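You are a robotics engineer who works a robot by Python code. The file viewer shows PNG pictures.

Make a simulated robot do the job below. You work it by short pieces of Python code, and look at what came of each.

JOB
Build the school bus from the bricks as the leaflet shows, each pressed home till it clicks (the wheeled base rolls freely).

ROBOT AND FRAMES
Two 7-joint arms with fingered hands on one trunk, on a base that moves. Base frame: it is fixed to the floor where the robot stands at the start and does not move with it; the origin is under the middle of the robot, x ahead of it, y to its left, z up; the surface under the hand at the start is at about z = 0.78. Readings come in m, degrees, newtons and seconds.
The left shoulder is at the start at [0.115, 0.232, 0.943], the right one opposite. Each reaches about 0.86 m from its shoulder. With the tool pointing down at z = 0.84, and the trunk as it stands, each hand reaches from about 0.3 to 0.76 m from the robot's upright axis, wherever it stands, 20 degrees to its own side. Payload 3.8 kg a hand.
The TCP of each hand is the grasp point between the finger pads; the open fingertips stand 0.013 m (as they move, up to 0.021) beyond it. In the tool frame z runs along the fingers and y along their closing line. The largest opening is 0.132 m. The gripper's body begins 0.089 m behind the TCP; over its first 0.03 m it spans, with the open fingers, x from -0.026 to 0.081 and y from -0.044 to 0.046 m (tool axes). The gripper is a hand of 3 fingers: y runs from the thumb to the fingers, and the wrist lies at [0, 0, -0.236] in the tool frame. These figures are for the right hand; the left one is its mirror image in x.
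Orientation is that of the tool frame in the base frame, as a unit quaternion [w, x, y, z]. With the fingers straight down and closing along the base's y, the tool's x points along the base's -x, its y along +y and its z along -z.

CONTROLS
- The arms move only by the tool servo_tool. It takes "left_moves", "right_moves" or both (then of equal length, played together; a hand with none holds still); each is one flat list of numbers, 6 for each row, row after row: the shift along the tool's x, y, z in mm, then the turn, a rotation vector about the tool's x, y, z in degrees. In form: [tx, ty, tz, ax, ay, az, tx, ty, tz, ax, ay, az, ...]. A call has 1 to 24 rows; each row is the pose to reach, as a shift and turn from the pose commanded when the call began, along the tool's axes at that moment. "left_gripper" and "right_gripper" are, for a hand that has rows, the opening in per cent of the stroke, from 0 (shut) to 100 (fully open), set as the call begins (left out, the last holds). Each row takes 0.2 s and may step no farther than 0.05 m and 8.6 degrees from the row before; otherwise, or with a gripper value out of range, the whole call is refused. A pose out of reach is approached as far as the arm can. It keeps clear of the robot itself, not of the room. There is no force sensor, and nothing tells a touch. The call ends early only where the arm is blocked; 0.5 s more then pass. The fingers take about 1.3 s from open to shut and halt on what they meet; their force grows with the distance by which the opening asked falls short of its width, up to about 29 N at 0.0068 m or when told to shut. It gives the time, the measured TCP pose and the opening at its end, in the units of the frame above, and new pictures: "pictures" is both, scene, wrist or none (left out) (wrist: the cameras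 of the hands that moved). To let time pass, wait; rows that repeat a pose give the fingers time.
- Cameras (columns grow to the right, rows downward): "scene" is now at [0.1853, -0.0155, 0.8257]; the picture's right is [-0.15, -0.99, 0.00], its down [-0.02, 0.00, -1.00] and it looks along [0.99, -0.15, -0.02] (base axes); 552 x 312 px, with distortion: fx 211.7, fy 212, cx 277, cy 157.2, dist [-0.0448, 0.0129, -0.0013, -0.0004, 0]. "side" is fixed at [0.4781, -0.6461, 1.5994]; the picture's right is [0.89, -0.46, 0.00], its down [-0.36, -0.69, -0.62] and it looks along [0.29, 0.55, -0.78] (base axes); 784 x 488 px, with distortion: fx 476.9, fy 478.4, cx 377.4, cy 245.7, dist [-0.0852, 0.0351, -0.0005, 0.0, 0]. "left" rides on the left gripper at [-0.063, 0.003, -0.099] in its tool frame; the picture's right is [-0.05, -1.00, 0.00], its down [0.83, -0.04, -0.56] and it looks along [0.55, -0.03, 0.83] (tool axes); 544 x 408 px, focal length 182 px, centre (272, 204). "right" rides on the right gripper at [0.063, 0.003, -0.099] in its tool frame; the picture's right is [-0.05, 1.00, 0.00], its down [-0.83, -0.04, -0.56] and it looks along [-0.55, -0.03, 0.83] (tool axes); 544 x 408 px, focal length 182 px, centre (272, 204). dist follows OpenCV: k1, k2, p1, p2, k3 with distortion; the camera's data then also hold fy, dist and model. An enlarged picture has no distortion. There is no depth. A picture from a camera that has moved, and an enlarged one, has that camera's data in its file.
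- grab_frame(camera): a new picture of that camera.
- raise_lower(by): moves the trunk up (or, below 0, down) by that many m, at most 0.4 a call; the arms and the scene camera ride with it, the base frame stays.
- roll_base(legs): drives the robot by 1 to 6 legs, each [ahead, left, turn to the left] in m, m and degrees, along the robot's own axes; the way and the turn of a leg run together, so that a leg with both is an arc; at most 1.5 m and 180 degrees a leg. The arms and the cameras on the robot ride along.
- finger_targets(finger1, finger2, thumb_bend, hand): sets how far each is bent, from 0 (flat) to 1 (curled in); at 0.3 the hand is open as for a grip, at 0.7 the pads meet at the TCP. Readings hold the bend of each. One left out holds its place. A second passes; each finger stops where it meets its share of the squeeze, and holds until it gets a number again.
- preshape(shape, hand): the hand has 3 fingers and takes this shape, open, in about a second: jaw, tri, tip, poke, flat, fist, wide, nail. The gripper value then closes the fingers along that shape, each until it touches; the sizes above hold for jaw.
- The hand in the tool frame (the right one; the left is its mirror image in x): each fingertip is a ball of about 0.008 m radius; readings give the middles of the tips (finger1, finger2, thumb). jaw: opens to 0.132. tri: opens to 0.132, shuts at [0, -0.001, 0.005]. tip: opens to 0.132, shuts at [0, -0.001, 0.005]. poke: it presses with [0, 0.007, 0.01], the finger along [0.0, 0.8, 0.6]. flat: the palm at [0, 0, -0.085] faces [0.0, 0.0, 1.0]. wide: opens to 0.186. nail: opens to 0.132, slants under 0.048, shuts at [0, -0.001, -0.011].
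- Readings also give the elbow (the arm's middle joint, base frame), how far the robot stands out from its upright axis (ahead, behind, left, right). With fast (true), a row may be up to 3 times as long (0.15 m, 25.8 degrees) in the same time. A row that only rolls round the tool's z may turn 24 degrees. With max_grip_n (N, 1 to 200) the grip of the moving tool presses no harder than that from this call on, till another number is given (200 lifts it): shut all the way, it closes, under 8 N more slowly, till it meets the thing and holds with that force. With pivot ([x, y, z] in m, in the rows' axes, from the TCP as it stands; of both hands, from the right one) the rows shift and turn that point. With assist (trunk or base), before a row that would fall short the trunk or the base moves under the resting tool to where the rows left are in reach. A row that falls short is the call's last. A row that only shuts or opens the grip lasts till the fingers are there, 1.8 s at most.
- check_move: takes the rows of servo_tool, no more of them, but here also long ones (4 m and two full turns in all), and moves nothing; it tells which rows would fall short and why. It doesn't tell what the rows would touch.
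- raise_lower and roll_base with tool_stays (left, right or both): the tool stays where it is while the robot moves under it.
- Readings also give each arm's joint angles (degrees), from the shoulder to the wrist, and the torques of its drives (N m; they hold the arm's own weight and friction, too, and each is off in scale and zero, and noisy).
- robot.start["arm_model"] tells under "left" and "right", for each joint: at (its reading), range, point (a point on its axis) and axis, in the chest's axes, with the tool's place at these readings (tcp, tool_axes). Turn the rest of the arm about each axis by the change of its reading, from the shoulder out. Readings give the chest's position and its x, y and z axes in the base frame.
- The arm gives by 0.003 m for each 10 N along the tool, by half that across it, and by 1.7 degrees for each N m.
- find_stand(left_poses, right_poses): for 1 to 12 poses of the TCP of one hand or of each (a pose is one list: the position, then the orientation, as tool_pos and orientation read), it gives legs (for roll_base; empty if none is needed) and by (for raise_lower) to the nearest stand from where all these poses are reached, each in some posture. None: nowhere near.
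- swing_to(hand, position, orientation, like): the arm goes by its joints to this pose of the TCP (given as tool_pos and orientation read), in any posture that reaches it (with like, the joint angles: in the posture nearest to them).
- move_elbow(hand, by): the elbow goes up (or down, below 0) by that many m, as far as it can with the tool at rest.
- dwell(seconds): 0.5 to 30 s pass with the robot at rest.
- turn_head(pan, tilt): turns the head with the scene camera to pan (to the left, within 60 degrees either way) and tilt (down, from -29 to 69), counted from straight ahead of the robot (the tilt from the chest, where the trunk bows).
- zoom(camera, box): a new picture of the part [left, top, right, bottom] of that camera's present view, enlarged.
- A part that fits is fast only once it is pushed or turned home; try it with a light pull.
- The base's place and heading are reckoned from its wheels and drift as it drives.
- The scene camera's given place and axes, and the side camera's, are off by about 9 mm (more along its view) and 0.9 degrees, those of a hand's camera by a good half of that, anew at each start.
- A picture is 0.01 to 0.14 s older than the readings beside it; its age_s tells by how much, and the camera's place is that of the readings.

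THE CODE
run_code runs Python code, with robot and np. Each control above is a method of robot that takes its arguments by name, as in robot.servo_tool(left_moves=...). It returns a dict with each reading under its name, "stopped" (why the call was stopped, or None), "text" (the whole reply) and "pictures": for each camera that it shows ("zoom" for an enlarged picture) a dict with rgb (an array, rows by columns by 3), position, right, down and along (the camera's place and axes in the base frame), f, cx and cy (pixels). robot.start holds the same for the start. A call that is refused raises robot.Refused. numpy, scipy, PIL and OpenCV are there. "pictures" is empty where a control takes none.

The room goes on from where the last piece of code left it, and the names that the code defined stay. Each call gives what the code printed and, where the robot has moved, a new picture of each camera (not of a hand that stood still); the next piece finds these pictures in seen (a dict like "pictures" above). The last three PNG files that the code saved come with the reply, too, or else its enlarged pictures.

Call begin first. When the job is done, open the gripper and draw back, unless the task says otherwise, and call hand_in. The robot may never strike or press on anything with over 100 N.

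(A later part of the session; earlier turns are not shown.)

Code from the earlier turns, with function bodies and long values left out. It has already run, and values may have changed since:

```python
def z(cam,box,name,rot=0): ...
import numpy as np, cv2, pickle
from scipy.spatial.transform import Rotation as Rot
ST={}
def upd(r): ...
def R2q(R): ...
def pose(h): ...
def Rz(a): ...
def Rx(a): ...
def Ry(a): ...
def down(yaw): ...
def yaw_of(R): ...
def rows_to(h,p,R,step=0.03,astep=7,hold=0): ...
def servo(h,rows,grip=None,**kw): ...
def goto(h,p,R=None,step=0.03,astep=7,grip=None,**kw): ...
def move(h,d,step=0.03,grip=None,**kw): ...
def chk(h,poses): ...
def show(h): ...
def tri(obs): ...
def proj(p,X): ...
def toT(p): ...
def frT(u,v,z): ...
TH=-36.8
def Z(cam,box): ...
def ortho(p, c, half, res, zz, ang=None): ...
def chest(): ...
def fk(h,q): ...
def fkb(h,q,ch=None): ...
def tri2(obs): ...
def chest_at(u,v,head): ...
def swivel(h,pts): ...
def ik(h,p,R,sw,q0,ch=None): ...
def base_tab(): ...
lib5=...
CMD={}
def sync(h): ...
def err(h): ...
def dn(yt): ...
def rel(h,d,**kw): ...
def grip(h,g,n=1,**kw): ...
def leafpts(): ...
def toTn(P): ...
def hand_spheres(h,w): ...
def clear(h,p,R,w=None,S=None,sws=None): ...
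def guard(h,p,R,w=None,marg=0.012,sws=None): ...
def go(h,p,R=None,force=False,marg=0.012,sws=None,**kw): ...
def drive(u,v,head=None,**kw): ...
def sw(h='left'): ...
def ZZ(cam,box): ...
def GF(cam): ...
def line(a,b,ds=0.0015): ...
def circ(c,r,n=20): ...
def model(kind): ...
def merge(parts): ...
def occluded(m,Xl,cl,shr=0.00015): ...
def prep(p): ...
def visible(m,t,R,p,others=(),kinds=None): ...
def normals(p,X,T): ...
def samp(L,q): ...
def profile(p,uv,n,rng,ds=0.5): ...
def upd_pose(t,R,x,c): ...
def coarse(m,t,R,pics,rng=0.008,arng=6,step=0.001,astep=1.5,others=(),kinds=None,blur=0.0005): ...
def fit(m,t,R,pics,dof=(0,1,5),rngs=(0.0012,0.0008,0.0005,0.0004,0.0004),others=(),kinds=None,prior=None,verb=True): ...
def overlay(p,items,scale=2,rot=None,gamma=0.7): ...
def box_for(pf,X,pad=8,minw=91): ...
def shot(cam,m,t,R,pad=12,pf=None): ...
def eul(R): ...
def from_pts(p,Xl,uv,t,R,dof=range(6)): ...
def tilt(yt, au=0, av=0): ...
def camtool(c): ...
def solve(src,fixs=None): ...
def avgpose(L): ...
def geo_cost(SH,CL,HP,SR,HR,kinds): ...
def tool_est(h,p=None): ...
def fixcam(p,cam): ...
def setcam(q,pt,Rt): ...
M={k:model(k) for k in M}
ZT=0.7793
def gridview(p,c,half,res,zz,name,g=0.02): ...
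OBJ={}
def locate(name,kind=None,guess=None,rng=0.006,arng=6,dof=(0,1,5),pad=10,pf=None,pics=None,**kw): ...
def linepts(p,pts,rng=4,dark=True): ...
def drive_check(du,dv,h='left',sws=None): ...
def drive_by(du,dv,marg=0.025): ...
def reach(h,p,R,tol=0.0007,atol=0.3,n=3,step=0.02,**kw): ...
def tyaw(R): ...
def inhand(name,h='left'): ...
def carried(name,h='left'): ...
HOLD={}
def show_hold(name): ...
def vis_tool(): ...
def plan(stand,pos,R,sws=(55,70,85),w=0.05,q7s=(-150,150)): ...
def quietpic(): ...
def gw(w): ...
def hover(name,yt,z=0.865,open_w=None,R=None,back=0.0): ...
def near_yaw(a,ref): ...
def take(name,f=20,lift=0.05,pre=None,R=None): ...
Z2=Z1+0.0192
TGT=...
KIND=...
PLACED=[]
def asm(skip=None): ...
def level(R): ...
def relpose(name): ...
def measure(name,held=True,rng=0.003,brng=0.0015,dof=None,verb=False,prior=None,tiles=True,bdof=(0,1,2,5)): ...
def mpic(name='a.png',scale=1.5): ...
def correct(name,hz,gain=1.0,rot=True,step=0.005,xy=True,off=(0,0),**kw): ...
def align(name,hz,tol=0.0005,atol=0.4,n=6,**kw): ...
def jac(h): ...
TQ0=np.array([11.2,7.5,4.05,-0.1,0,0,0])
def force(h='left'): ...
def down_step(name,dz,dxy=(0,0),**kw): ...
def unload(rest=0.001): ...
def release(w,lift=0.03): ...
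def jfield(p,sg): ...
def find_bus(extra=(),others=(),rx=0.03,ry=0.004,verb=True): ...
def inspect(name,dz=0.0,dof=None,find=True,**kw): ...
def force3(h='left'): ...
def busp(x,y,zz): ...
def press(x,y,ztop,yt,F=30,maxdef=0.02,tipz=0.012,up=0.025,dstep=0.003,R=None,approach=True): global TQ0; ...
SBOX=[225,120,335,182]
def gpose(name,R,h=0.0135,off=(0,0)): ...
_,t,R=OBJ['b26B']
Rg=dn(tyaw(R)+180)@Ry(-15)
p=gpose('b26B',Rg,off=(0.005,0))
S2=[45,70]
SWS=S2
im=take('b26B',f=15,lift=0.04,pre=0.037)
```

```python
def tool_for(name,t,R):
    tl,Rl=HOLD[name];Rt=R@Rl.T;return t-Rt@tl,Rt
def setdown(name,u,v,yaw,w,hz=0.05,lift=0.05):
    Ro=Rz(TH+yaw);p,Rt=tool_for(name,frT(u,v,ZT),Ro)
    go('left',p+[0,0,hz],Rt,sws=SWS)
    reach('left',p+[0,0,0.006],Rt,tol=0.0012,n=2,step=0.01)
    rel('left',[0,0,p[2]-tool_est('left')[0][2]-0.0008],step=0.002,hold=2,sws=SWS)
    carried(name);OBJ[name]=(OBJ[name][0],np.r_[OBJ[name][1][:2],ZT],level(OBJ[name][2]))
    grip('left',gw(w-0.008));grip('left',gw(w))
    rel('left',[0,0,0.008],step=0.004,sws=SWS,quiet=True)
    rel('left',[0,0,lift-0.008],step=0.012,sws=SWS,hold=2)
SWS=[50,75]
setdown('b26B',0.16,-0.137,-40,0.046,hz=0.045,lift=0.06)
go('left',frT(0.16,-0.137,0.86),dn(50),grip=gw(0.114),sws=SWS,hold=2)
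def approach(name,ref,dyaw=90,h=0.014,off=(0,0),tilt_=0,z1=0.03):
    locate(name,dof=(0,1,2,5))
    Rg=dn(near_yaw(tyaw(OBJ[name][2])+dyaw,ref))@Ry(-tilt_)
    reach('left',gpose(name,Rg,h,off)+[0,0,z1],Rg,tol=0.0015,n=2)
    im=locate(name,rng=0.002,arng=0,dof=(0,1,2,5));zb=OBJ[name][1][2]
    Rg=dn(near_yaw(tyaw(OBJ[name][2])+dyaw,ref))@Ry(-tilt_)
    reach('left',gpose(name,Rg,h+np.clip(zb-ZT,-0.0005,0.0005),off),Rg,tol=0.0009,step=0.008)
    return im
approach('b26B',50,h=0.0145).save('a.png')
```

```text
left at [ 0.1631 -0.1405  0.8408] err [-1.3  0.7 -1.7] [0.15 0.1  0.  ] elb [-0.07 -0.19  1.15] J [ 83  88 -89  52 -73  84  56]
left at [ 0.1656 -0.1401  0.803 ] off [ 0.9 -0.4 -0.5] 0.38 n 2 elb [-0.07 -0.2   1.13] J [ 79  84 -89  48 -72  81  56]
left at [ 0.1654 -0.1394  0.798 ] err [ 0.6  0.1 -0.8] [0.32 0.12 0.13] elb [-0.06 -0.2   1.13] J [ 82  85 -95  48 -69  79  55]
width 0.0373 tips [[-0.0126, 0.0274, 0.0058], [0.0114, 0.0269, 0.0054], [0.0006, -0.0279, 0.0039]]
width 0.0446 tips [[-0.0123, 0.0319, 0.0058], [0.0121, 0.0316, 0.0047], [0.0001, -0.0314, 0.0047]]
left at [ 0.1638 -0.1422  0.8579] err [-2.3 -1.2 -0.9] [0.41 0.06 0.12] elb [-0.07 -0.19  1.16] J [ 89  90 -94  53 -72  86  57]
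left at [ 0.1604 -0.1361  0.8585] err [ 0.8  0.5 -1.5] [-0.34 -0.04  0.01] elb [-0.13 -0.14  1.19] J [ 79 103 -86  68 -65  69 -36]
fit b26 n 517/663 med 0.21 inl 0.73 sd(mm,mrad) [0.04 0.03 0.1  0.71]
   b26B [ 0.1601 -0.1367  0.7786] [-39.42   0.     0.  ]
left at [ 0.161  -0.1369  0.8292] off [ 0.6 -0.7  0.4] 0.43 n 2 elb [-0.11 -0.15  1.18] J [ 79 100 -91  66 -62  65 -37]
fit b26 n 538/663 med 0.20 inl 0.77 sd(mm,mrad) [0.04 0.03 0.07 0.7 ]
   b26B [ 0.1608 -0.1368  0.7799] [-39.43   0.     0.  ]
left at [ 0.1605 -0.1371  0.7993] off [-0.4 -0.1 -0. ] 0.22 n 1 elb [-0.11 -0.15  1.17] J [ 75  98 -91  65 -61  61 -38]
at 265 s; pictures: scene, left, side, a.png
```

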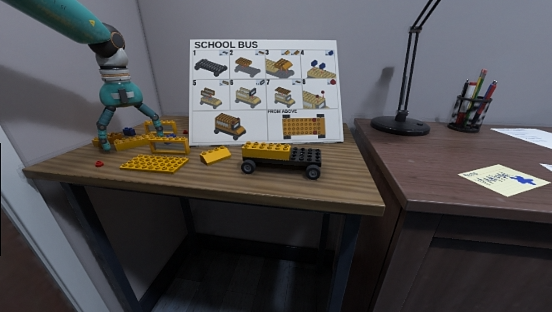

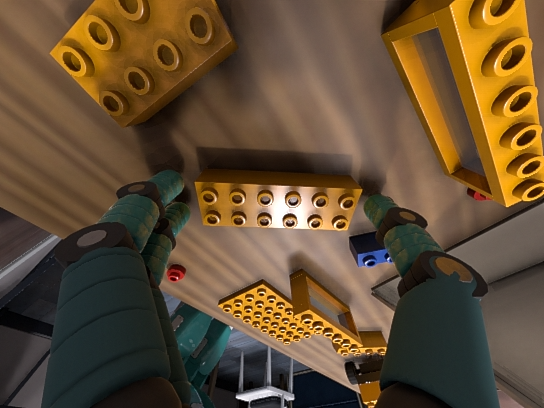

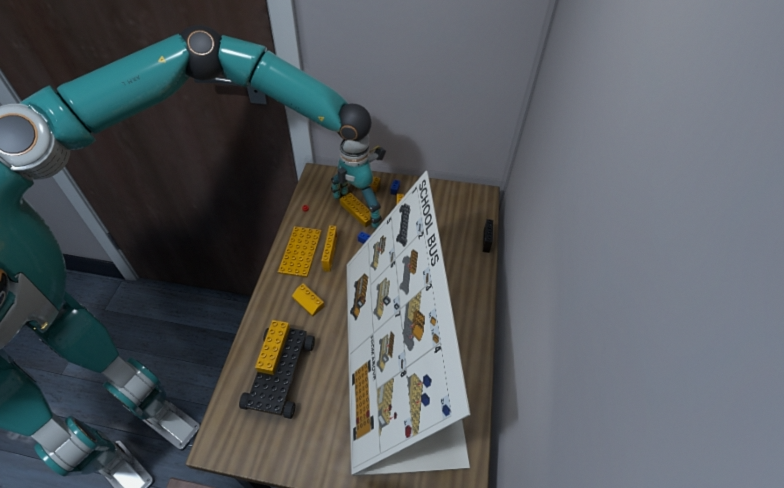

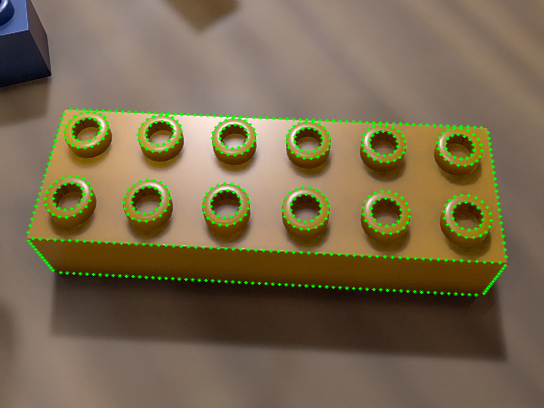

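```python
pt,Rt=tool_est('left');reach('left',pt-0.0025*Rt[:,0],Rt,tol=0.0006)
im=take('b26B',f=25,lift=0.09,pre=0.102)
SWS=[55,80]
go('left',frT(0.09,-0.30,0.89),dn(30),sws=SWS)
def over(name,yt,hz):
    _,tb,Rb=OBJ['base'];Rg=dn(yt)
    cands=[tool_for(name,busp(*TGT[name])+[0,0,hz],Rb@Rz(a)) for a in ((0,) if KIND[name]=='slope' else (0,180))]
    if KIND[name]=='red':
        tl,Rl=HOLD[name];p,Rt=busp(*TGT[name])+[0,0,hz]-Rg@tl,Rg
    else: p,Rt=min(cands,key=lambda c:Rot.from_matrix(c[1]@Rg.T).magnitude())
    go('left',p,Rt,sws=SWS,hold=2);carried(name)
    find_bus(others=[(M[KIND[name]],)+OBJ[name][1:]])
over('b26B',0,0.045)
measure('b26B');mpic('b.png')
correct('b26B',0.028,off=(0,0.003));measure('b26B')
correct('b26B',0.015,off=(0,0.003));measure('b26B')
correct('b26B',0.007,off=(0,0.002));measure('b26B');mpic()
```

```text
left at [ 0.1625 -0.1355  0.7987] off [ 0.1 -0.5 -0.6] 0.04 n 3 elb [-0.11 -0.15  1.16] J [ 75  98 -91  64 -60  61 -38]
width 0.0983 tips [[-0.0128, 0.0557, 0.0062], [0.0121, 0.0562, 0.0064], [0.0002, -0.056, 0.0046]]
width 0.089 tips [[-0.0116, 0.0529, 0.0048], [0.0119, 0.0536, 0.0049], [0.0004, -0.0527, 0.004]]
   in hand b26B [ 2.2  0.5 19.1] [-90.09   0.3    0.01]
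left at [ 0.1628 -0.1341  0.8883] err [ 0.7  0.7 -0.6] [-0.21  0.14  0.07] elb [-0.13 -0.14  1.19] J [ 82 104 -85  67 -66  74 -36]
width 0.0882
fit b26 n 513/638 med 0.22 inl 0.73 sd(mm,mrad) [0.06 0.04 0.07 1.99 2.28 1.39]
   b26B [ 0.1614 -0.1359  0.8692] [-39.54   0.3   -0.43]
   in hand b26B [ 2.7  0.3 19.3] [-90.18   0.5   -0.42]
left at [ 0.0899 -0.2979  0.8881] err [ 1.1  1.7 -1.9] [-0.01 -0.11  0.15] elb [-0.15 -0.14  1.21] J [ 84 108 -78 105 -77  72 -19]
left at [ 0.1226 -0.5217  0.8754] err [ 0.6 -1.1  0.1] [-0.22  0.32  0.11] elb [-0.03 -0.26  1.16] J [ 96  75 -78  95 -85  79 -24]
  bus [ 0.1032 -0.5537  0.7985] -90.09 moved [0.6 0.3 0.3] score 0.56 next 0.52 inl 0.65
  b26B rel mm [ 0.25  0.91 44.67] yaw,pitch,roll [ 0.2  -0.42  0.01] inl 0.64 0.73 bus [ 0.1031 -0.5538  0.7985] -90.06 hand [ 2.5  0.2 19.4]
  b26B rel mm [-0.31  4.09 27.79] yaw,pitch,roll [-0.08  0.18  0.49] inl 0.57 0.73 bus [ 0.1029 -0.5541  0.7982] -89.97 hand [ 2.3  0.2 19.3]
  b26B rel mm [-0.98  2.42 14.69] yaw,pitch,roll [-0.05  0.05  0.07] inl 0.64 0.77 bus [ 0.1029 -0.5541  0.798 ] -89.91 hand [ 2.3  0.2 19.3]
  b26B rel mm [0.8  0.09 5.78] yaw,pitch,roll [-0.08  0.11  0.  ] inl 0.62 0.77 bus [ 0.1023 -0.554   0.798 ] -89.96 hand [ 2.3  0.2 19.2]
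at 281 s; pictures: scene, left, side, b.png, a.png
```

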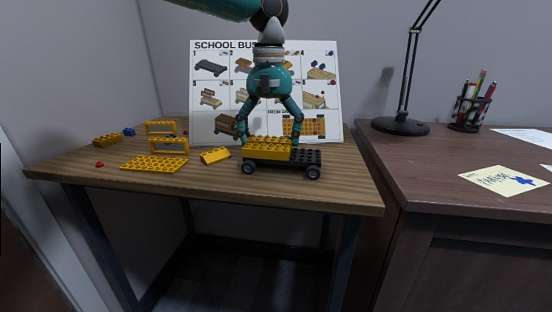

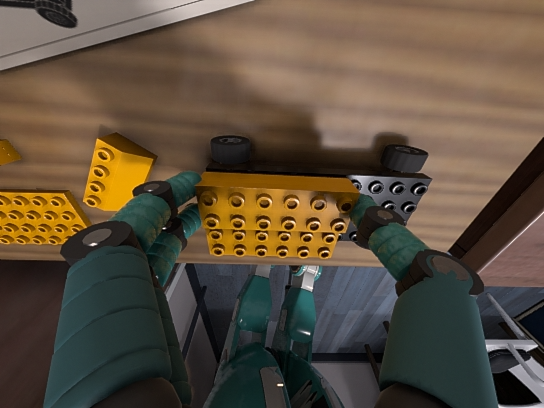

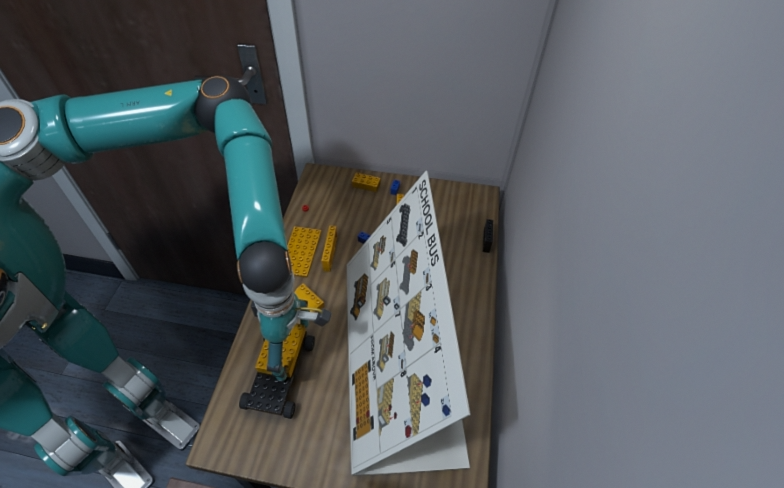

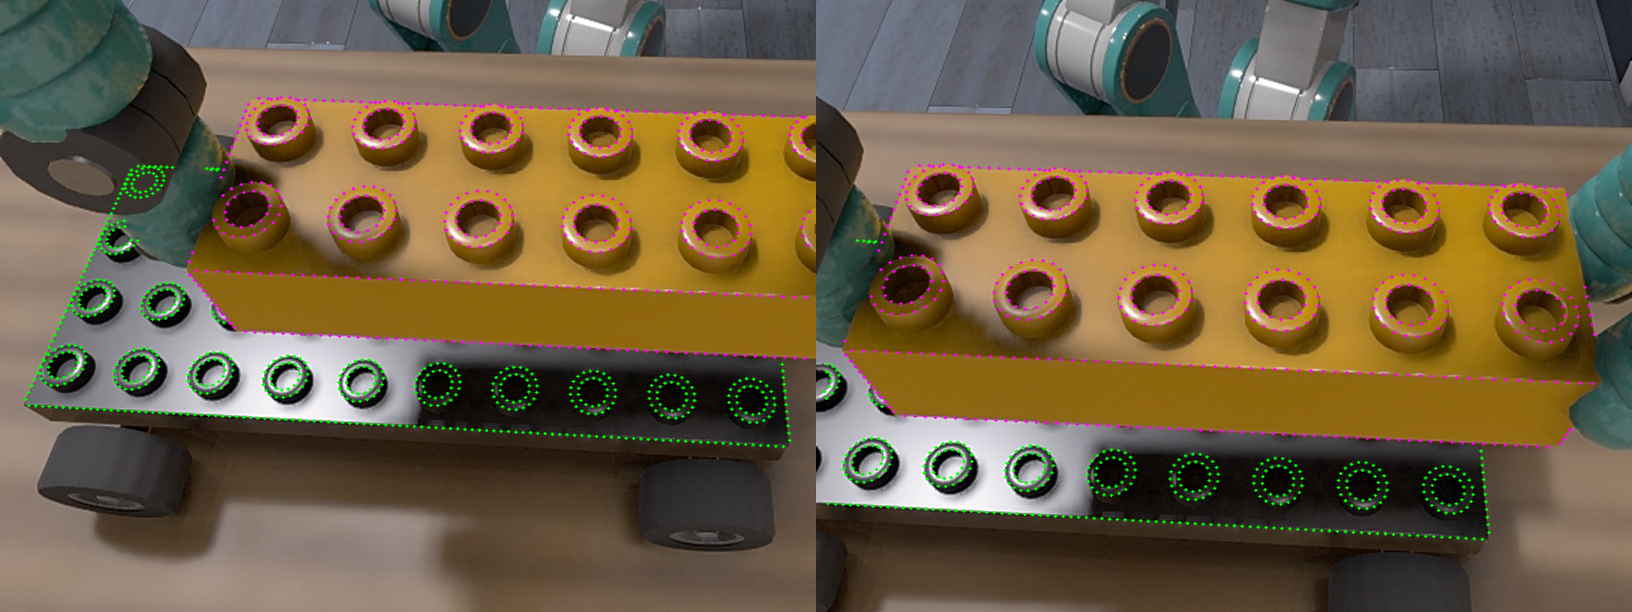

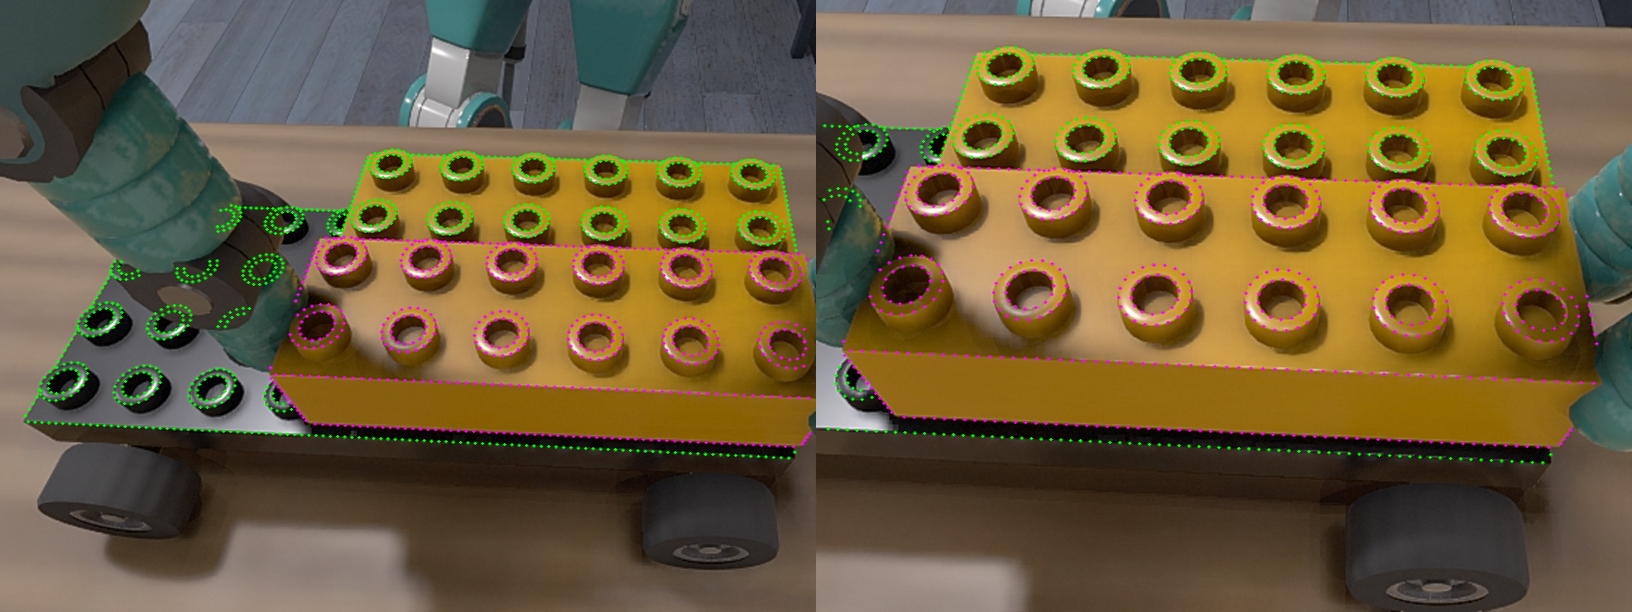

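```python
def defl(): return tool_est('left')[0][2]-CMD['left'][0][2]
def engage(name,n=8,zt=0.0037,**kw):
    global TQ0,D0
    TQ0=np.array(ST['left_joint torques']);D0=defl();d,Rl=relpose(name)
    for i in range(n):
        de=defl()-D0
        if d[2]<zt and np.abs(d[:2]).max()<0.0005: print('engaged');return True
        e=np.abs(d[:2]).max()
        dz=0.0015 if (de<0.003 and (e<0.0012 or d[2]>0.0065)) else 0.0
        d,Rl=down_step(name,dz,np.clip(-0.7*d[:2],-0.0015,0.0015)*(np.abs(d[:2])>0.0003),**kw)
    return d[2]<zt and np.abs(d[:2]).max()<0.0005
def push(name,maxdef=0.017,dz=0.003,zdone=0.0004,**kw):
    for i in range(12):
        d,Rl=down_step(name,dz,**kw)
        if d[2]<zdone: print('down');return True
        if defl()-D0>maxdef or np.abs(d[:2]).max()>0.001 or Rot.from_matrix(Rl).magnitude()>0.06: break
    return False
if engage('b26B'): push('b26B')
mpic()
```

```text
cmd-est [ 1.1 -0.2  1.5] F 0.7 w 0.0882   b26B rel mm [-0.1   0.15  5.05] yaw,pitch,roll [-0.03  0.06 -0.  ] inl 0.63 0.79 bus [ 0.1027 -0.5543  0.7981] -89.97 hand [ 2.3  0.2 19.2]
cmd-est [0.2 0.4 0.7] F 0.9 w 0.0881   b26B rel mm [-0.11  0.97  4.19] yaw,pitch,roll [-0.09  0.05 -0.21] inl 0.61 0.78 bus [ 0.103  -0.5542  0.7983] -89.95 hand [ 2.3  0.2 19.2]
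cmd-est [1.4 0.8 0. ] F 3.4 w 0.0881   b26B rel mm [-0.02  0.11  3.6 ] yaw,pitch,roll [ 0.01  0.03 -0.18] inl 0.62 0.79 bus [ 0.1025 -0.5552  0.7982] -89.93 hand [ 2.4  0.2 19.1]
engaged
cmd-est [ 1.3  0.8 -2.5] F 6.8 w 0.0881   b26B rel mm [-0.05  0.04  3.39] yaw,pitch,roll [ 0.09 -0.15 -0.24] inl 0.62 0.75 bus [ 0.1025 -0.5551  0.7982] -90.04 hand [ 2.4  0.2 18.8]
cmd-est [ 0.9  1.2 -6. ] F 12.8 w 0.088   b26B rel mm [-0.05  0.04  3.19] yaw,pitch,roll [ 0.05 -0.17 -0.58] inl 0.63 0.78 bus [ 0.1029 -0.5552  0.7994] -90.05 hand [ 2.6  0.2 18.3]
cmd-est [ 0.5  0.8 -8.6] F 16.1 w 0.0878   b26B rel mm [-0.04  0.08  3.12] yaw,pitch,roll [ 0.01 -0.15 -0.74] inl 0.62 0.74 bus [ 0.103  -0.5548  0.7993] -90.0 hand [ 2.6  0.1 18. ]
cmd-est [  1.1   1.4 -10.4] F 19.9 w 0.0876   b26B rel mm [-0.03  0.05  3.03] yaw,pitch,roll [ 0.05 -0.26 -0.96] inl 0.62 0.76 bus [ 0.1028 -0.5557  0.7984] -90.02 hand [ 2.7  0.  17.7]
cmd-est [ -0.    1.9 -11.9] F 22.6 w 0.0871   b26B rel mm [-0.02  0.04  2.43] yaw,pitch,roll [ 0.02 -0.21 -3.52] inl 0.61 0.74 bus [ 0.1034 -0.5556  0.7983] -89.99 hand [ 3.3 -0.1 17. ]
at 289 s; pictures: scene, left, side, a.png
```

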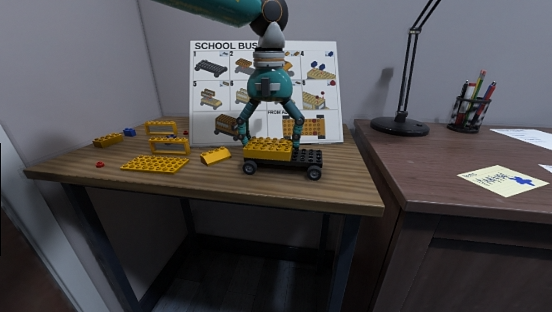

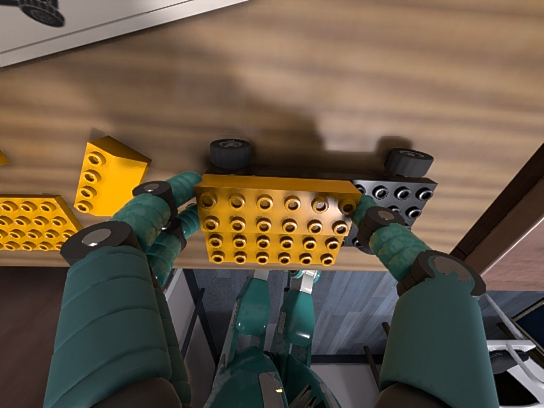

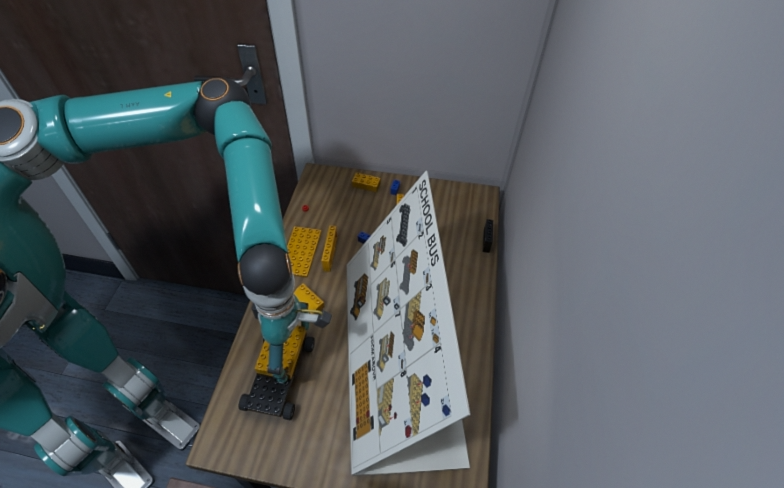

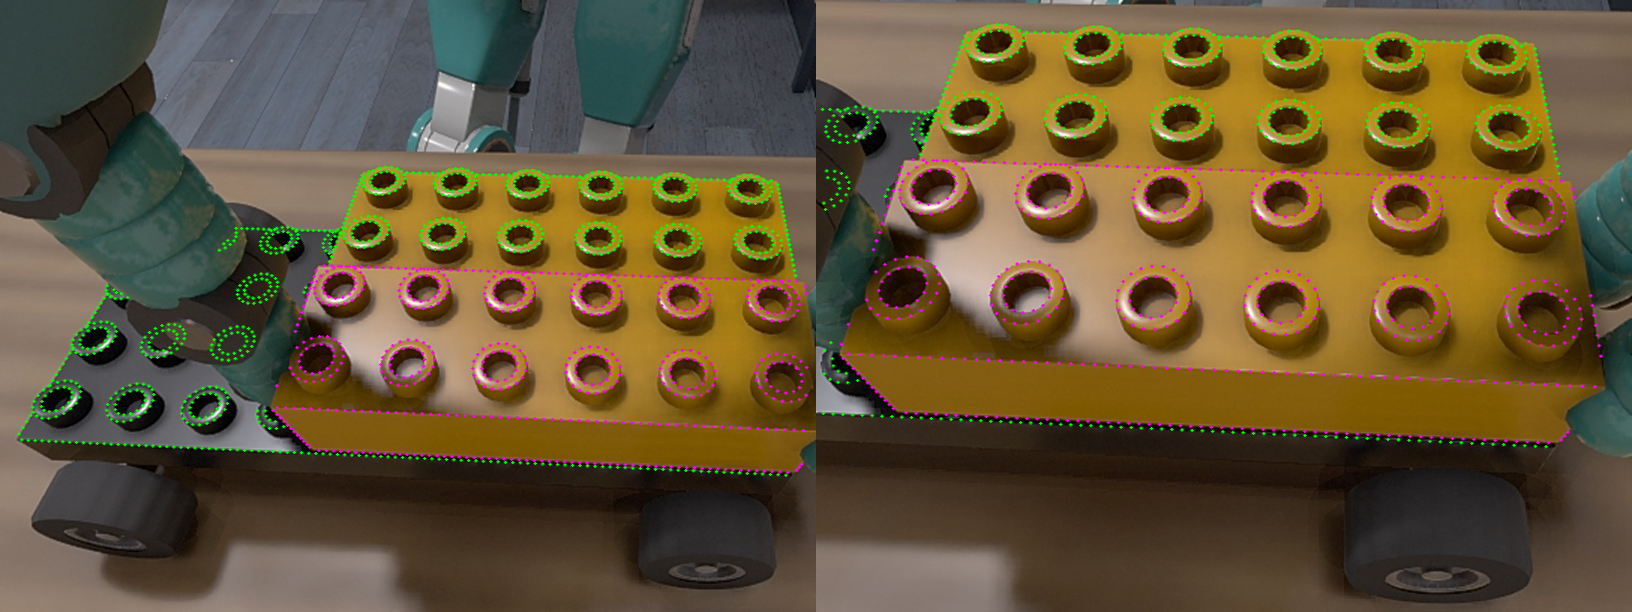

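```python
release(0.11,lift=0.04)
inspect('b26B',dz=0.002);mpic()
```

```text
width 0.1027 tips [[-0.0115, 0.0599, 0.0058], [0.0115, 0.0597, 0.0051], [0.0001, -0.0625, 0.0041]]
width 0.1084 tips [[-0.012, 0.0629, 0.005], [0.0123, 0.0629, 0.0044], [0.0001, -0.0645, 0.0031]]
left at [ 0.1225 -0.5235  0.8693] err [-0.2 -0.1 -0.2] [-0.03 -0.13  0.03] elb [-0.03 -0.27  1.16] J [ 96  75 -79  94 -85  79 -24]
  bus [ 0.1028 -0.556   0.7982] -90.1 moved [ 0.4 -0.6 -0.1] score 0.63 next 0.46 inl 0.49
  b26B rel mm [-0.03  0.03  2.36] yaw,pitch,roll [-0.03 -0.11 -3.47] inl 0.68 0.76 bus [ 0.1027 -0.556   0.7982] -89.99 hand
at 294 s; pictures: scene, left, side, a.png
```

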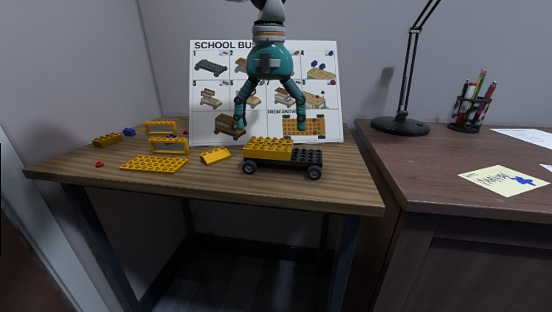

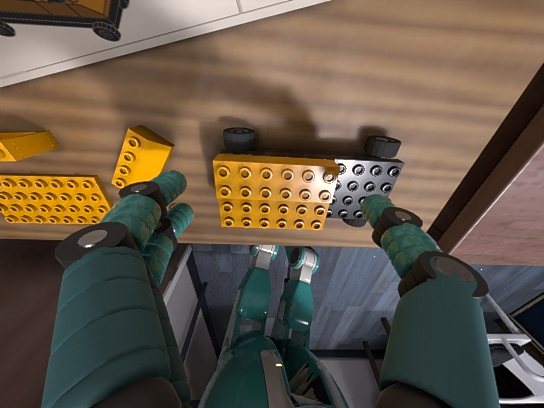

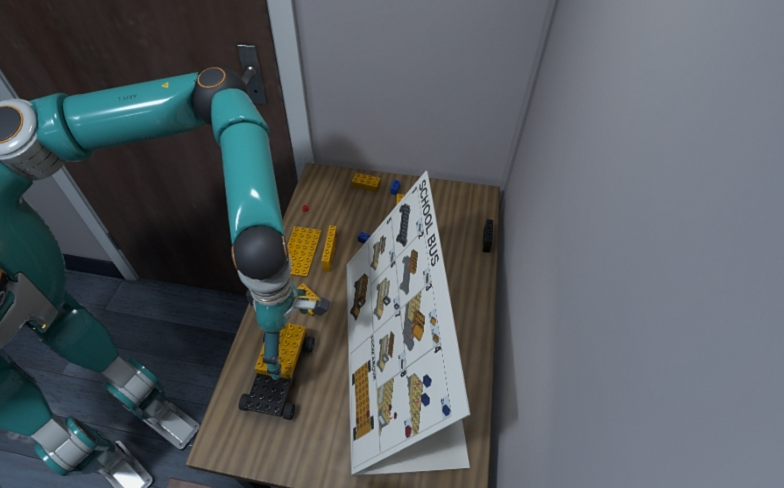

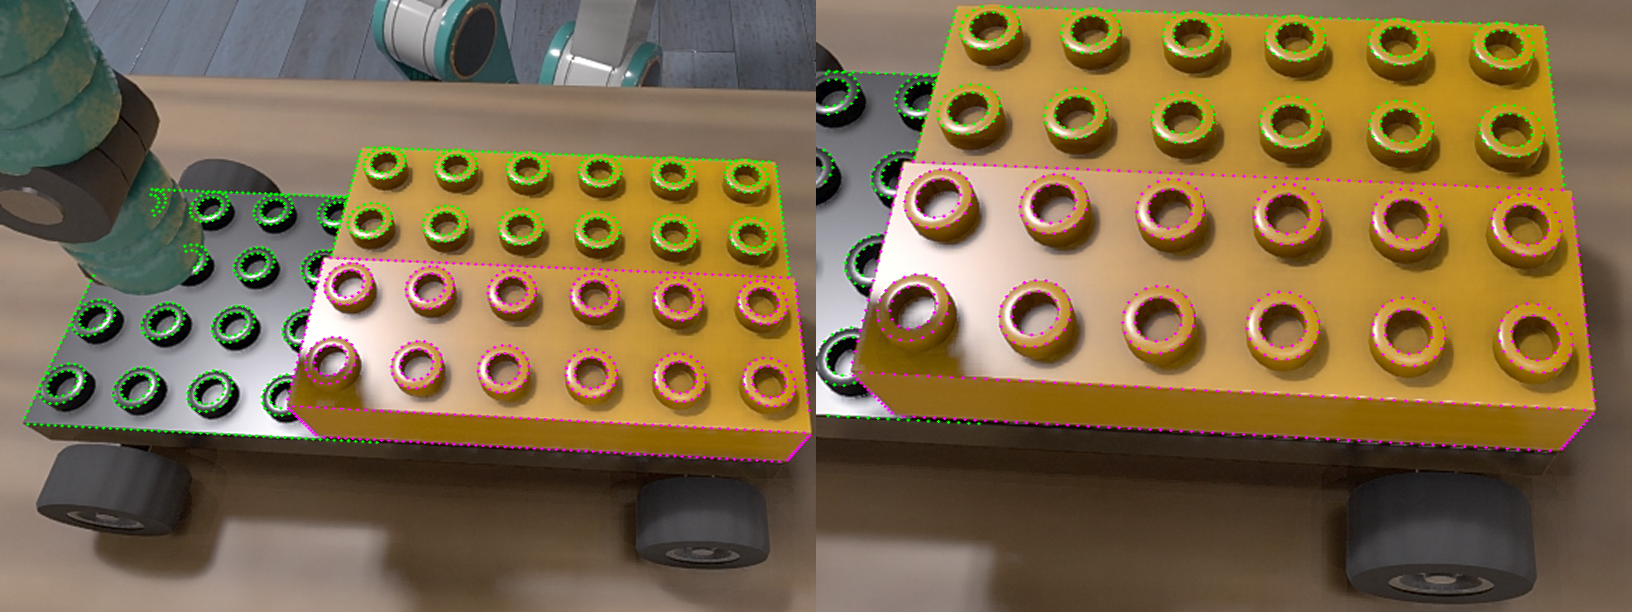

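```python
go('left',CMD['left'][0]+[0,0,0.005],dn(45),grip=0,sws=SWS)
go('left',busp(-0.032,0.012,Z2+0.035),dn(90),sws=SWS)
press(-0.032,0.012,Z2+0.002,90,F=32,maxdef=0.022)
press.pic.save('b.png')
grip('left',60)
inspect('b26B',bdof=range(6));mpic()
```

```text
left at [ 0.1209 -0.5236  0.8743] err [-1.6  0.8 -0.2] [ 0.01 -0.11 -0.18] elb [-0.03 -0.27  1.16] J [ 98  75 -80  95 -84  79  20]
left at [ 0.1147 -0.524   0.8635] err [ 0.1  0.  -1.7] [ 0.1  -0.2   0.29] elb [-0.03 -0.27  1.16] J [ 98  75 -82  97 -85  77  67]
left at [ 0.1151 -0.5247  0.8564] off [-0.1 -0.7  0.2] 0.16 n 2 elb [-0.02 -0.27  1.16] J [ 97  75 -83  96 -85  77  67]
!! move fell short [-1.7 -4.6 19.4] [-0.91 -0.32 -0.12]
time: 310.8
left_tool_pos: [0.5048, -0.2228, 0.8427]
left_orientation: [-0.001, -0.449, 0.894, -0.011]
left_width: 0.0
left_shape: jaw
left_bend: [0.75, 0.75, 0.74]
left_fingertips: [[-0.0119, -0.0023, 0.0006], [0.0126, -0.0026, 0.0012], [0.0003, -0.0022, -0.0001]]
left_joint angles: [95.4, 74.0, -8
Traceback (most recent call last):
  File "code54", line 3, in <module>
    press(-0.032,0.012,Z2+0.002,90,F=32,maxdef=0.022)
    ~~~~~^^^^^^^^^^^^^^^^^^^^^^^^^^^^^^^^^^^^^^^^^^^^
  File "code47", line 15, in press
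    go('left',CMD['left'][0]-[0,0,dstep],step=0.0015,hold=1,quiet=True,sws=SWS)
    ~~^^^^^^^^^^^^^^^^^^^^^^^^^^^^^^^^^^^^^^^^^^^^^^^^^^^^^^^^^^^^^^^^^^^^^^^^^
RuntimeError: move fell short
at 311 s; pictures: scene, left, side
```

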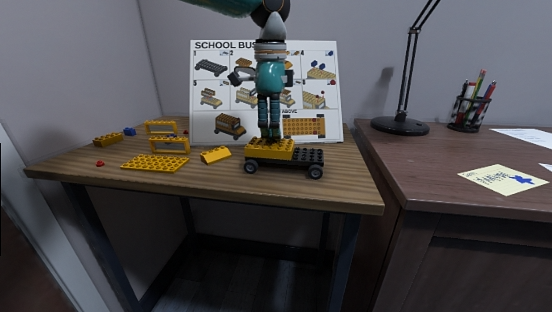

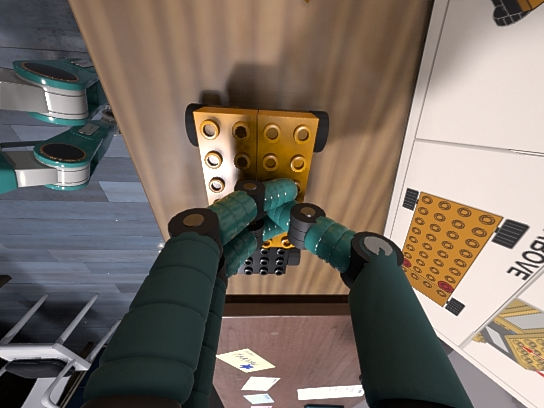

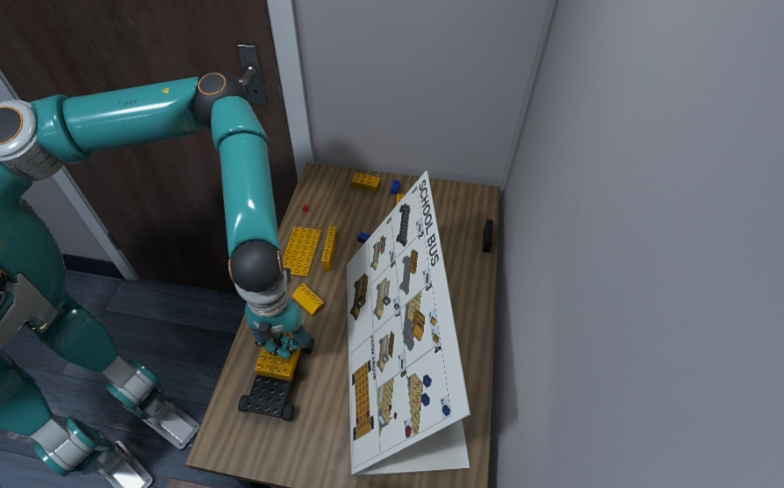

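```python
print('F',force())
p_,R_=pose('left');CMD['left']=(p_-np.array([-1.7,-4.6,19.4])*1e-3,Rot.from_rotvec([-0.91,-0.32,-0.12],degrees=True).as_matrix().T@R_)
src=lib5.split('def go(')[1].split('def dn')[0]
exec('def _go('+src.replace('np.linalg.norm(e)>20','np.linalg.norm(e)>28').replace("sync(h); raise","(sync(h) if r.get('stopped') else None); raise"))
unload(0.0);print(err('left'))
rel('left',[0,0,0.004],step=0.002,sws=SWS,quiet=True)
rel('left',[0,0,0.025],step=0.01,sws=SWS,hold=2)
grip('left',60)
inspect('b26B',bdof=range(6));mpic()
z('scene',SBOX,'b.png')
```

```text
F 31.487850139290153
(array([ 0.3, -0.1,  2. ]), array([-0.09, -0.16, -0.12]))
left at [ 0.1164 -0.5304  0.8691] err [-0.7 -0.9 -1.9] [ 0.11 -0.06 -0.12] elb [-0.03 -0.27  1.16] J [ 98  74 -82  96 -85  78  67]
width 0.0783 tips [[-0.0117, 0.0463, 0.0057], [0.0121, 0.0469, 0.005], [0.0003, -0.0493, 0.0042]]
  bus [ 0.103  -0.56    0.7988] -90.02 moved [3.9 0.3 0.6] score 0.68 next 0.48 inl 0.64
  b26B rel mm [ 0.09  0.1  -0.08] yaw,pitch,roll [-0.02 -0.24 -0.08] inl 0.70 0.76 bus [ 0.1028 -0.5601  0.7987] -89.99 hand
at 317 s; pictures: scene, left, side, a.png, b.png
```

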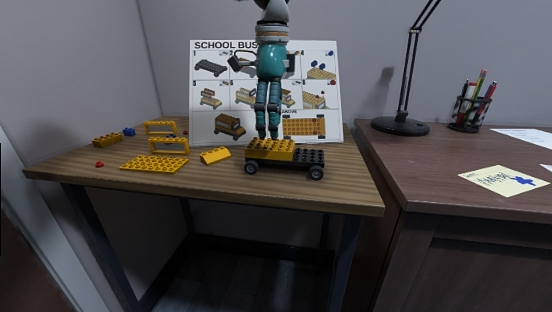

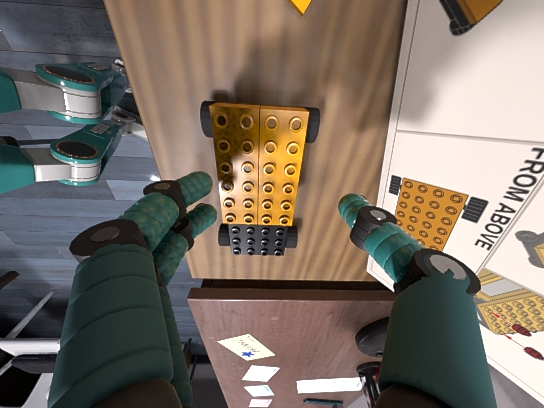

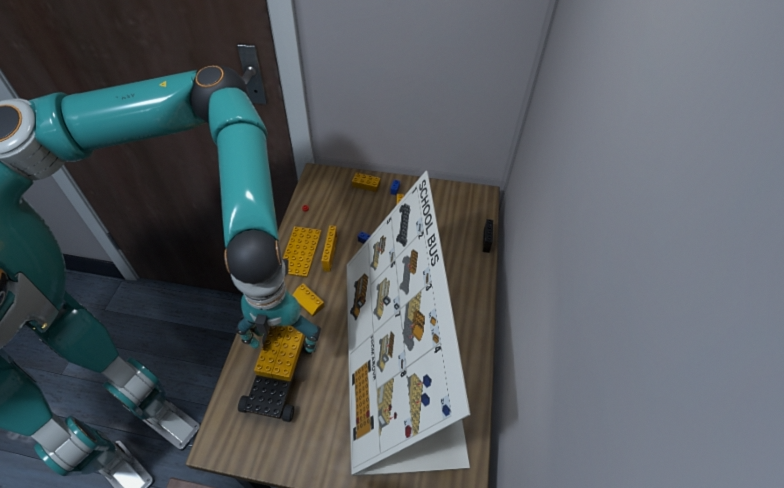

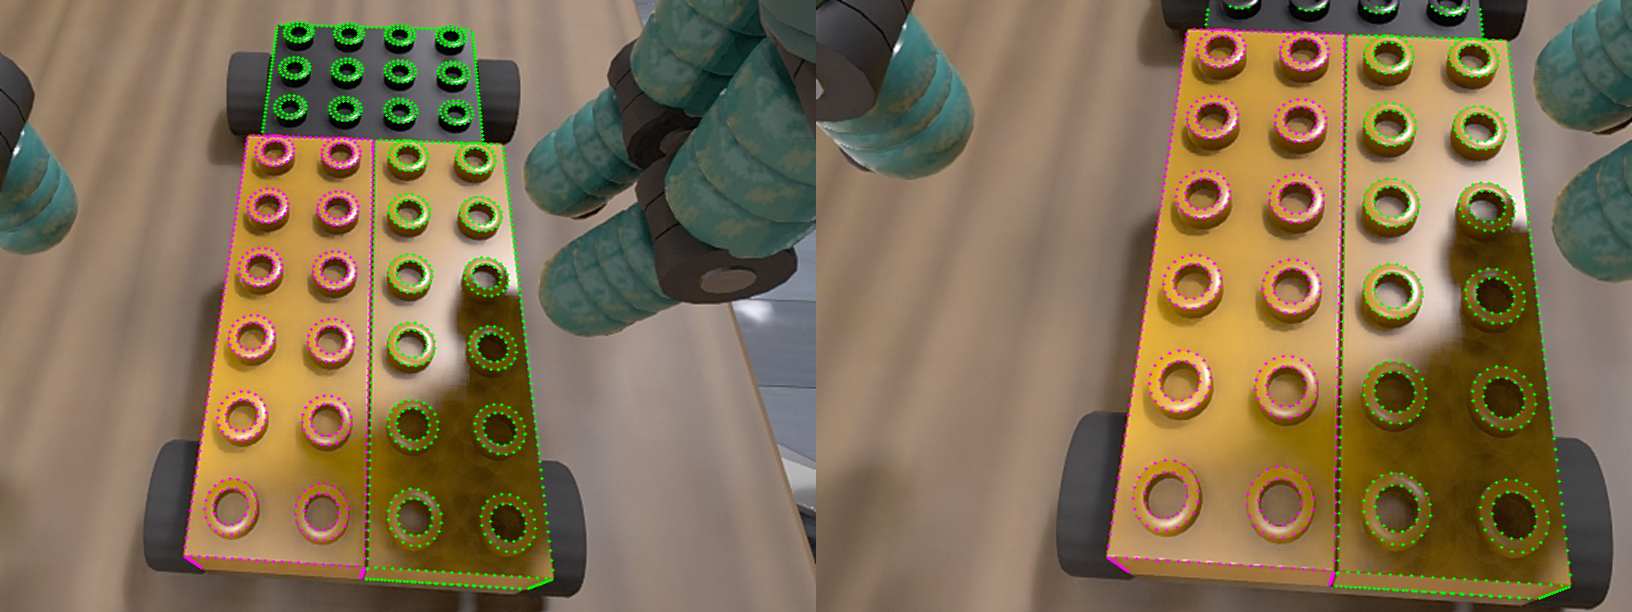

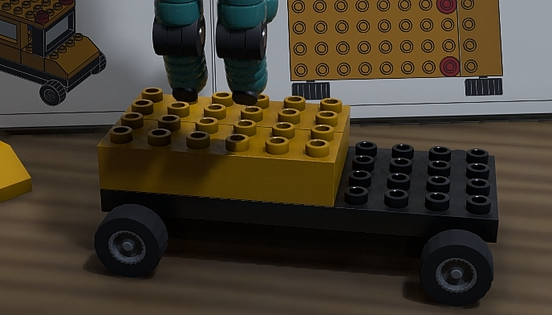

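```python
PLACED.append('b26B')
go('left',frT(0.08,-0.45,0.90),dn(90),sws=SWS,grip=gw(0.076))
SWS=[45,75]
go('left',frT(0.09,-0.22,0.89),dn(83.5)@Ry(-18),sws=SWS)
go('left',frT(0.16,-0.075,0.855),dn(83.5)@Ry(-18),sws=SWS,hold=2);print(sw())
locate('b24',dof=(0,1,2,5),rng=0.007).save('b.png')
locate('seatA',dof=(0,1,5),rng=0.007)
Rg=dn(near_yaw(tyaw(OBJ['b24'][2]),83))@Ry(-18)
print({k:round(float(v),3) for k,v in clear('left',gpose('b24',Rg),Rg,sws=SWS)[0].items()})
approach('b24',83,dyaw=0,tilt_=18,h=0.0135).save('a.png')
```

```text
left at [ 0.0815 -0.4486  0.8973] err [ 2.   0.3 -2.7] [-0.36  0.2   0.03] elb [-0.07 -0.2   1.19] J [ 96  91 -80 109 -82  78  64]
left at [ 0.0888 -0.2199  0.8882] err [-0.9  0.8 -1.8] [-0.27  0.09 -0.08] elb [-0.15 -0.13  1.22] J [ 86 109 -83 107 -93  79  38]
left at [ 0.1592 -0.0774  0.8533] err [-2.1 -1.4 -1.7] [-0.07  0.18 -0.05] elb [-0.12 -0.15  1.19] J [ 82 103 -92  72 -84  66   8]
55.2
fit b24 n 365/402 med 0.17 inl 0.88 sd(mm,mrad) [0.02 0.02 0.11 0.76]
   b24 [ 0.161  -0.0445  0.7792] [83.3  0.   0. ]
fit seat n 153/177 med 0.37 inl 0.63 sd(mm,mrad) [0.03 0.03 3.83]
   seatA [ 0.2337 -0.0487  0.7793] [-5.57  0.    0.  ]
{'hand-wall': 0.031, 'hand-back': 0.293, 'hand-leaf': 0.144, 'hand-handle': 0.19, 'arm-wall': 0.095, 'arm-back': 0.338, 'arm-leaf': 0.161, 'arm-handle': 0.054}
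fit b24 n 365/402 med 0.17 inl 0.86 sd(mm,mrad) [0.02 0.02 0.11 0.77]
   b24 [ 0.161  -0.0445  0.7792] [83.31  0.    0.  ]
left at [ 0.1611 -0.0452  0.8276] off [0.7 0.5 0.1] 0.4 n 2 elb [-0.12 -0.15  1.18] J [ 77 100 -94  65 -80  61   2]
fit b24 n 401/464 med 0.29 inl 0.78 sd(mm,mrad) [0.02 0.02 0.1  0.83]
   b24 [ 0.1616 -0.044   0.7795] [83.36  0.    0.  ]
left at [ 0.1616 -0.0449  0.7982] off [0.5 0.4 0.5] 0.3 n 3 elb [-0.11 -0.15  1.16] J [ 74  97 -94  62 -79  58   2]
at 328 s; pictures: scene, left, side, b.png, a.png
```

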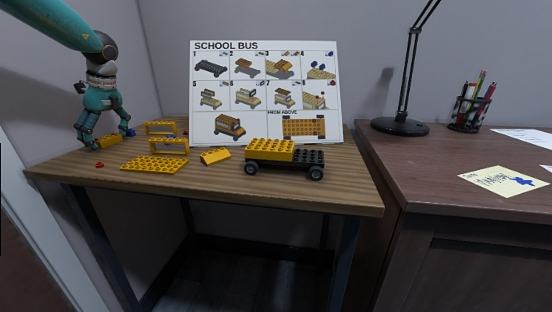

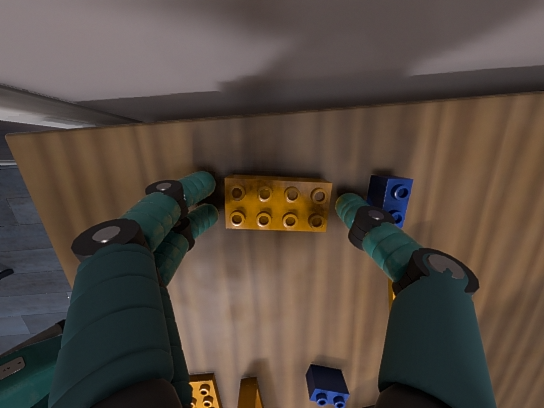

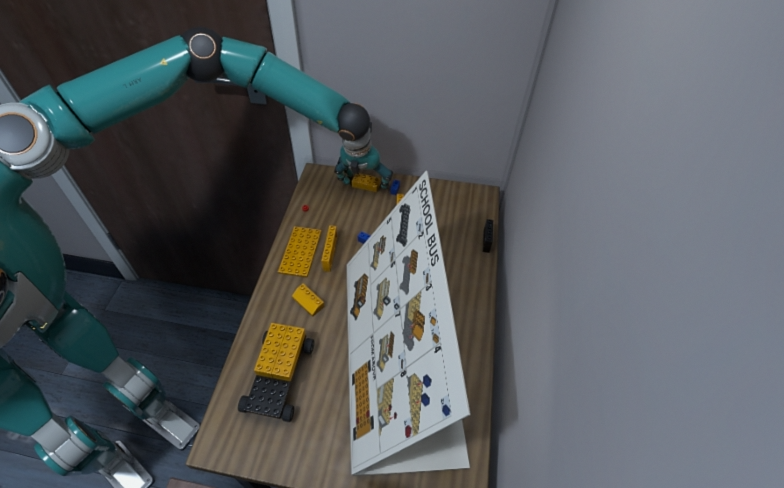

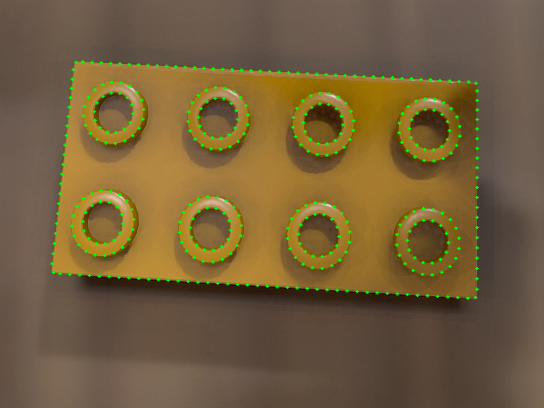

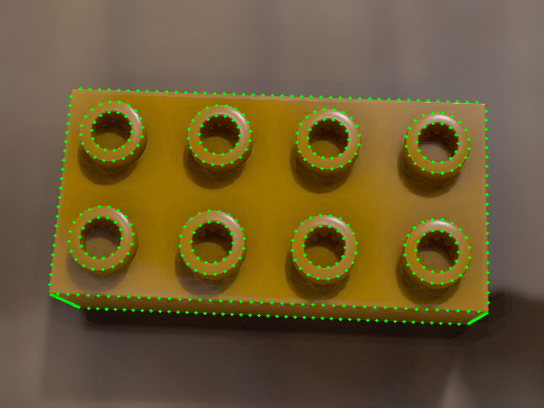

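```python
im=take('b24',f=15,lift=0.035,pre=0.069)
setdown('b24',0.14,-0.13,83,0.078,hz=0.035,lift=0.05)
go('left',frT(0.14,-0.13,0.85),dn(83),sws=SWS,hold=2)
approach('b24',83,dyaw=0,h=0.0135,off=(-0.002,0)).save('b.png')
take('b24',f=25,lift=0.09,pre=0.069).save('a.png')
```

```text
width 0.0678 tips [[-0.0119, 0.0419, 0.0057], [0.0118, 0.0413, 0.0045], [-0.0002, -0.0445, 0.0037]]
width 0.0581 tips [[-0.0119, 0.0376, 0.0047], [0.0115, 0.0379, 0.0049], [-0.0003, -0.0385, 0.0039]]
   in hand b24 [ 4.4  0.1 18.6] [ 0.02 18.18 -0.12]
left at [ 0.16   -0.0449  0.8319] err [-1.5  1.1 -0.5] [ 0.14 -0.03  0.01] elb [-0.12 -0.15  1.18] J [ 77 101 -92  66 -80  62   3]
width 0.0581
fit b24 n 384/441 med 0.42 inl 0.64 sd(mm,mrad) [0.06 0.06 0.1  3.06 3.11 1.21]
   b24 [ 0.1601 -0.0436  0.8129] [82.56 -0.53 -0.71]
   in hand b24 [ 4.5 -0.1 18.6] [-0.74 17.67 -0.77]
left at [ 0.1383 -0.1316  0.8342] err [-1.5  0.8  0.8] [-0.26 -0.09 -0.11] elb [-0.13 -0.14  1.19] J [ 80 104 -89  85 -89  67  21]
left at [ 0.141  -0.1309  0.8052] off [ 1.  -0.3  0.8] 0.43 n 2 elb [-0.12 -0.15  1.18] J [ 77 100 -90  82 -89  64  22]
left at [ 0.1409 -0.1326  0.7984] err [-2.  -0.5 -0.3] [-0.09 -0.15  0.07] elb [-0.11 -0.15  1.18] J [ 78  99 -94  81 -89  62  22]
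width 0.0693 tips [[-0.0115, 0.0428, 0.0054], [0.0125, 0.0447, 0.0047], [0.0004, -0.0445, 0.0037]]
width 0.08 tips [[-0.0124, 0.0464, 0.0047], [0.0127, 0.0493, 0.005], [0.0002, -0.048, 0.0043]]
left at [ 0.1419 -0.1319  0.8476] err [-0.8 -0.5 -1.1] [ 0.13 -0.05 -0.  ] elb [-0.13 -0.14  1.2 ] J [ 82 103 -90  83 -89  69  20]
left at [ 0.1387 -0.1316  0.8485] err [-2.  -0.5 -1.5] [-0.11 -0.04 -0.04] elb [-0.14 -0.14  1.2 ] J [ 77 105 -90  73 -63  65  -3]
fit b24 n 395/464 med 0.29 inl 0.74 sd(mm,mrad) [0.03 0.04 0.1  0.95]
   b24 [ 0.1417 -0.1307  0.7786] [83.7  0.   0. ]
left at [ 0.1416 -0.133   0.8287] off [-0.1 -0.3  0.9] 0.35 n 2 elb [-0.13 -0.14  1.19] J [ 76 103 -90  71 -62  62  -3]
fit b24 n 404/464 med 0.30 inl 0.73 sd(mm,mrad) [0.03 0.04 0.09 0.91]
   b24 [ 0.1416 -0.131   0.7796] [83.65  0.    0.  ]
left at [ 0.1406 -0.1329  0.7973] off [-0.6  0.5 -0.7] 0.29 n 3 elb [-0.12 -0.14  1.18] J [ 72 100 -91  70 -61  58  -3]
width 0.0652 tips [[-0.0127, 0.0402, 0.0051], [0.0114, 0.0408, 0.0046], [0.0, -0.0413, 0.0043]]
width 0.0574 tips [[-0.0122, 0.0371, 0.005], [0.0114, 0.0369, 0.005], [0.0004, -0.0367, 0.0043]]
   in hand b24 [-2.1 -0.8 17.8] [-0.24 -0.15 -0.04]
left at [ 0.1404 -0.133   0.8875] err [-1.6 -0.1  0. ] [0.1  0.16 0.17] elb [-0.15 -0.13  1.21] J [ 78 107 -84  73 -65  71  -1]
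width 0.0574
fit b24 n 375/447 med 0.30 inl 0.71 sd(mm,mrad) [0.04 0.06 0.07 2.23 2.32 1.62]
   b24 [ 0.1402 -0.1307  0.8693] [83.78  0.46 -0.32]
   in hand b24 [-2.1  0.4 17.8] [-0.15  0.32 -0.34]
at 351 s; pictures: scene, left, side, b.png, a.png
```

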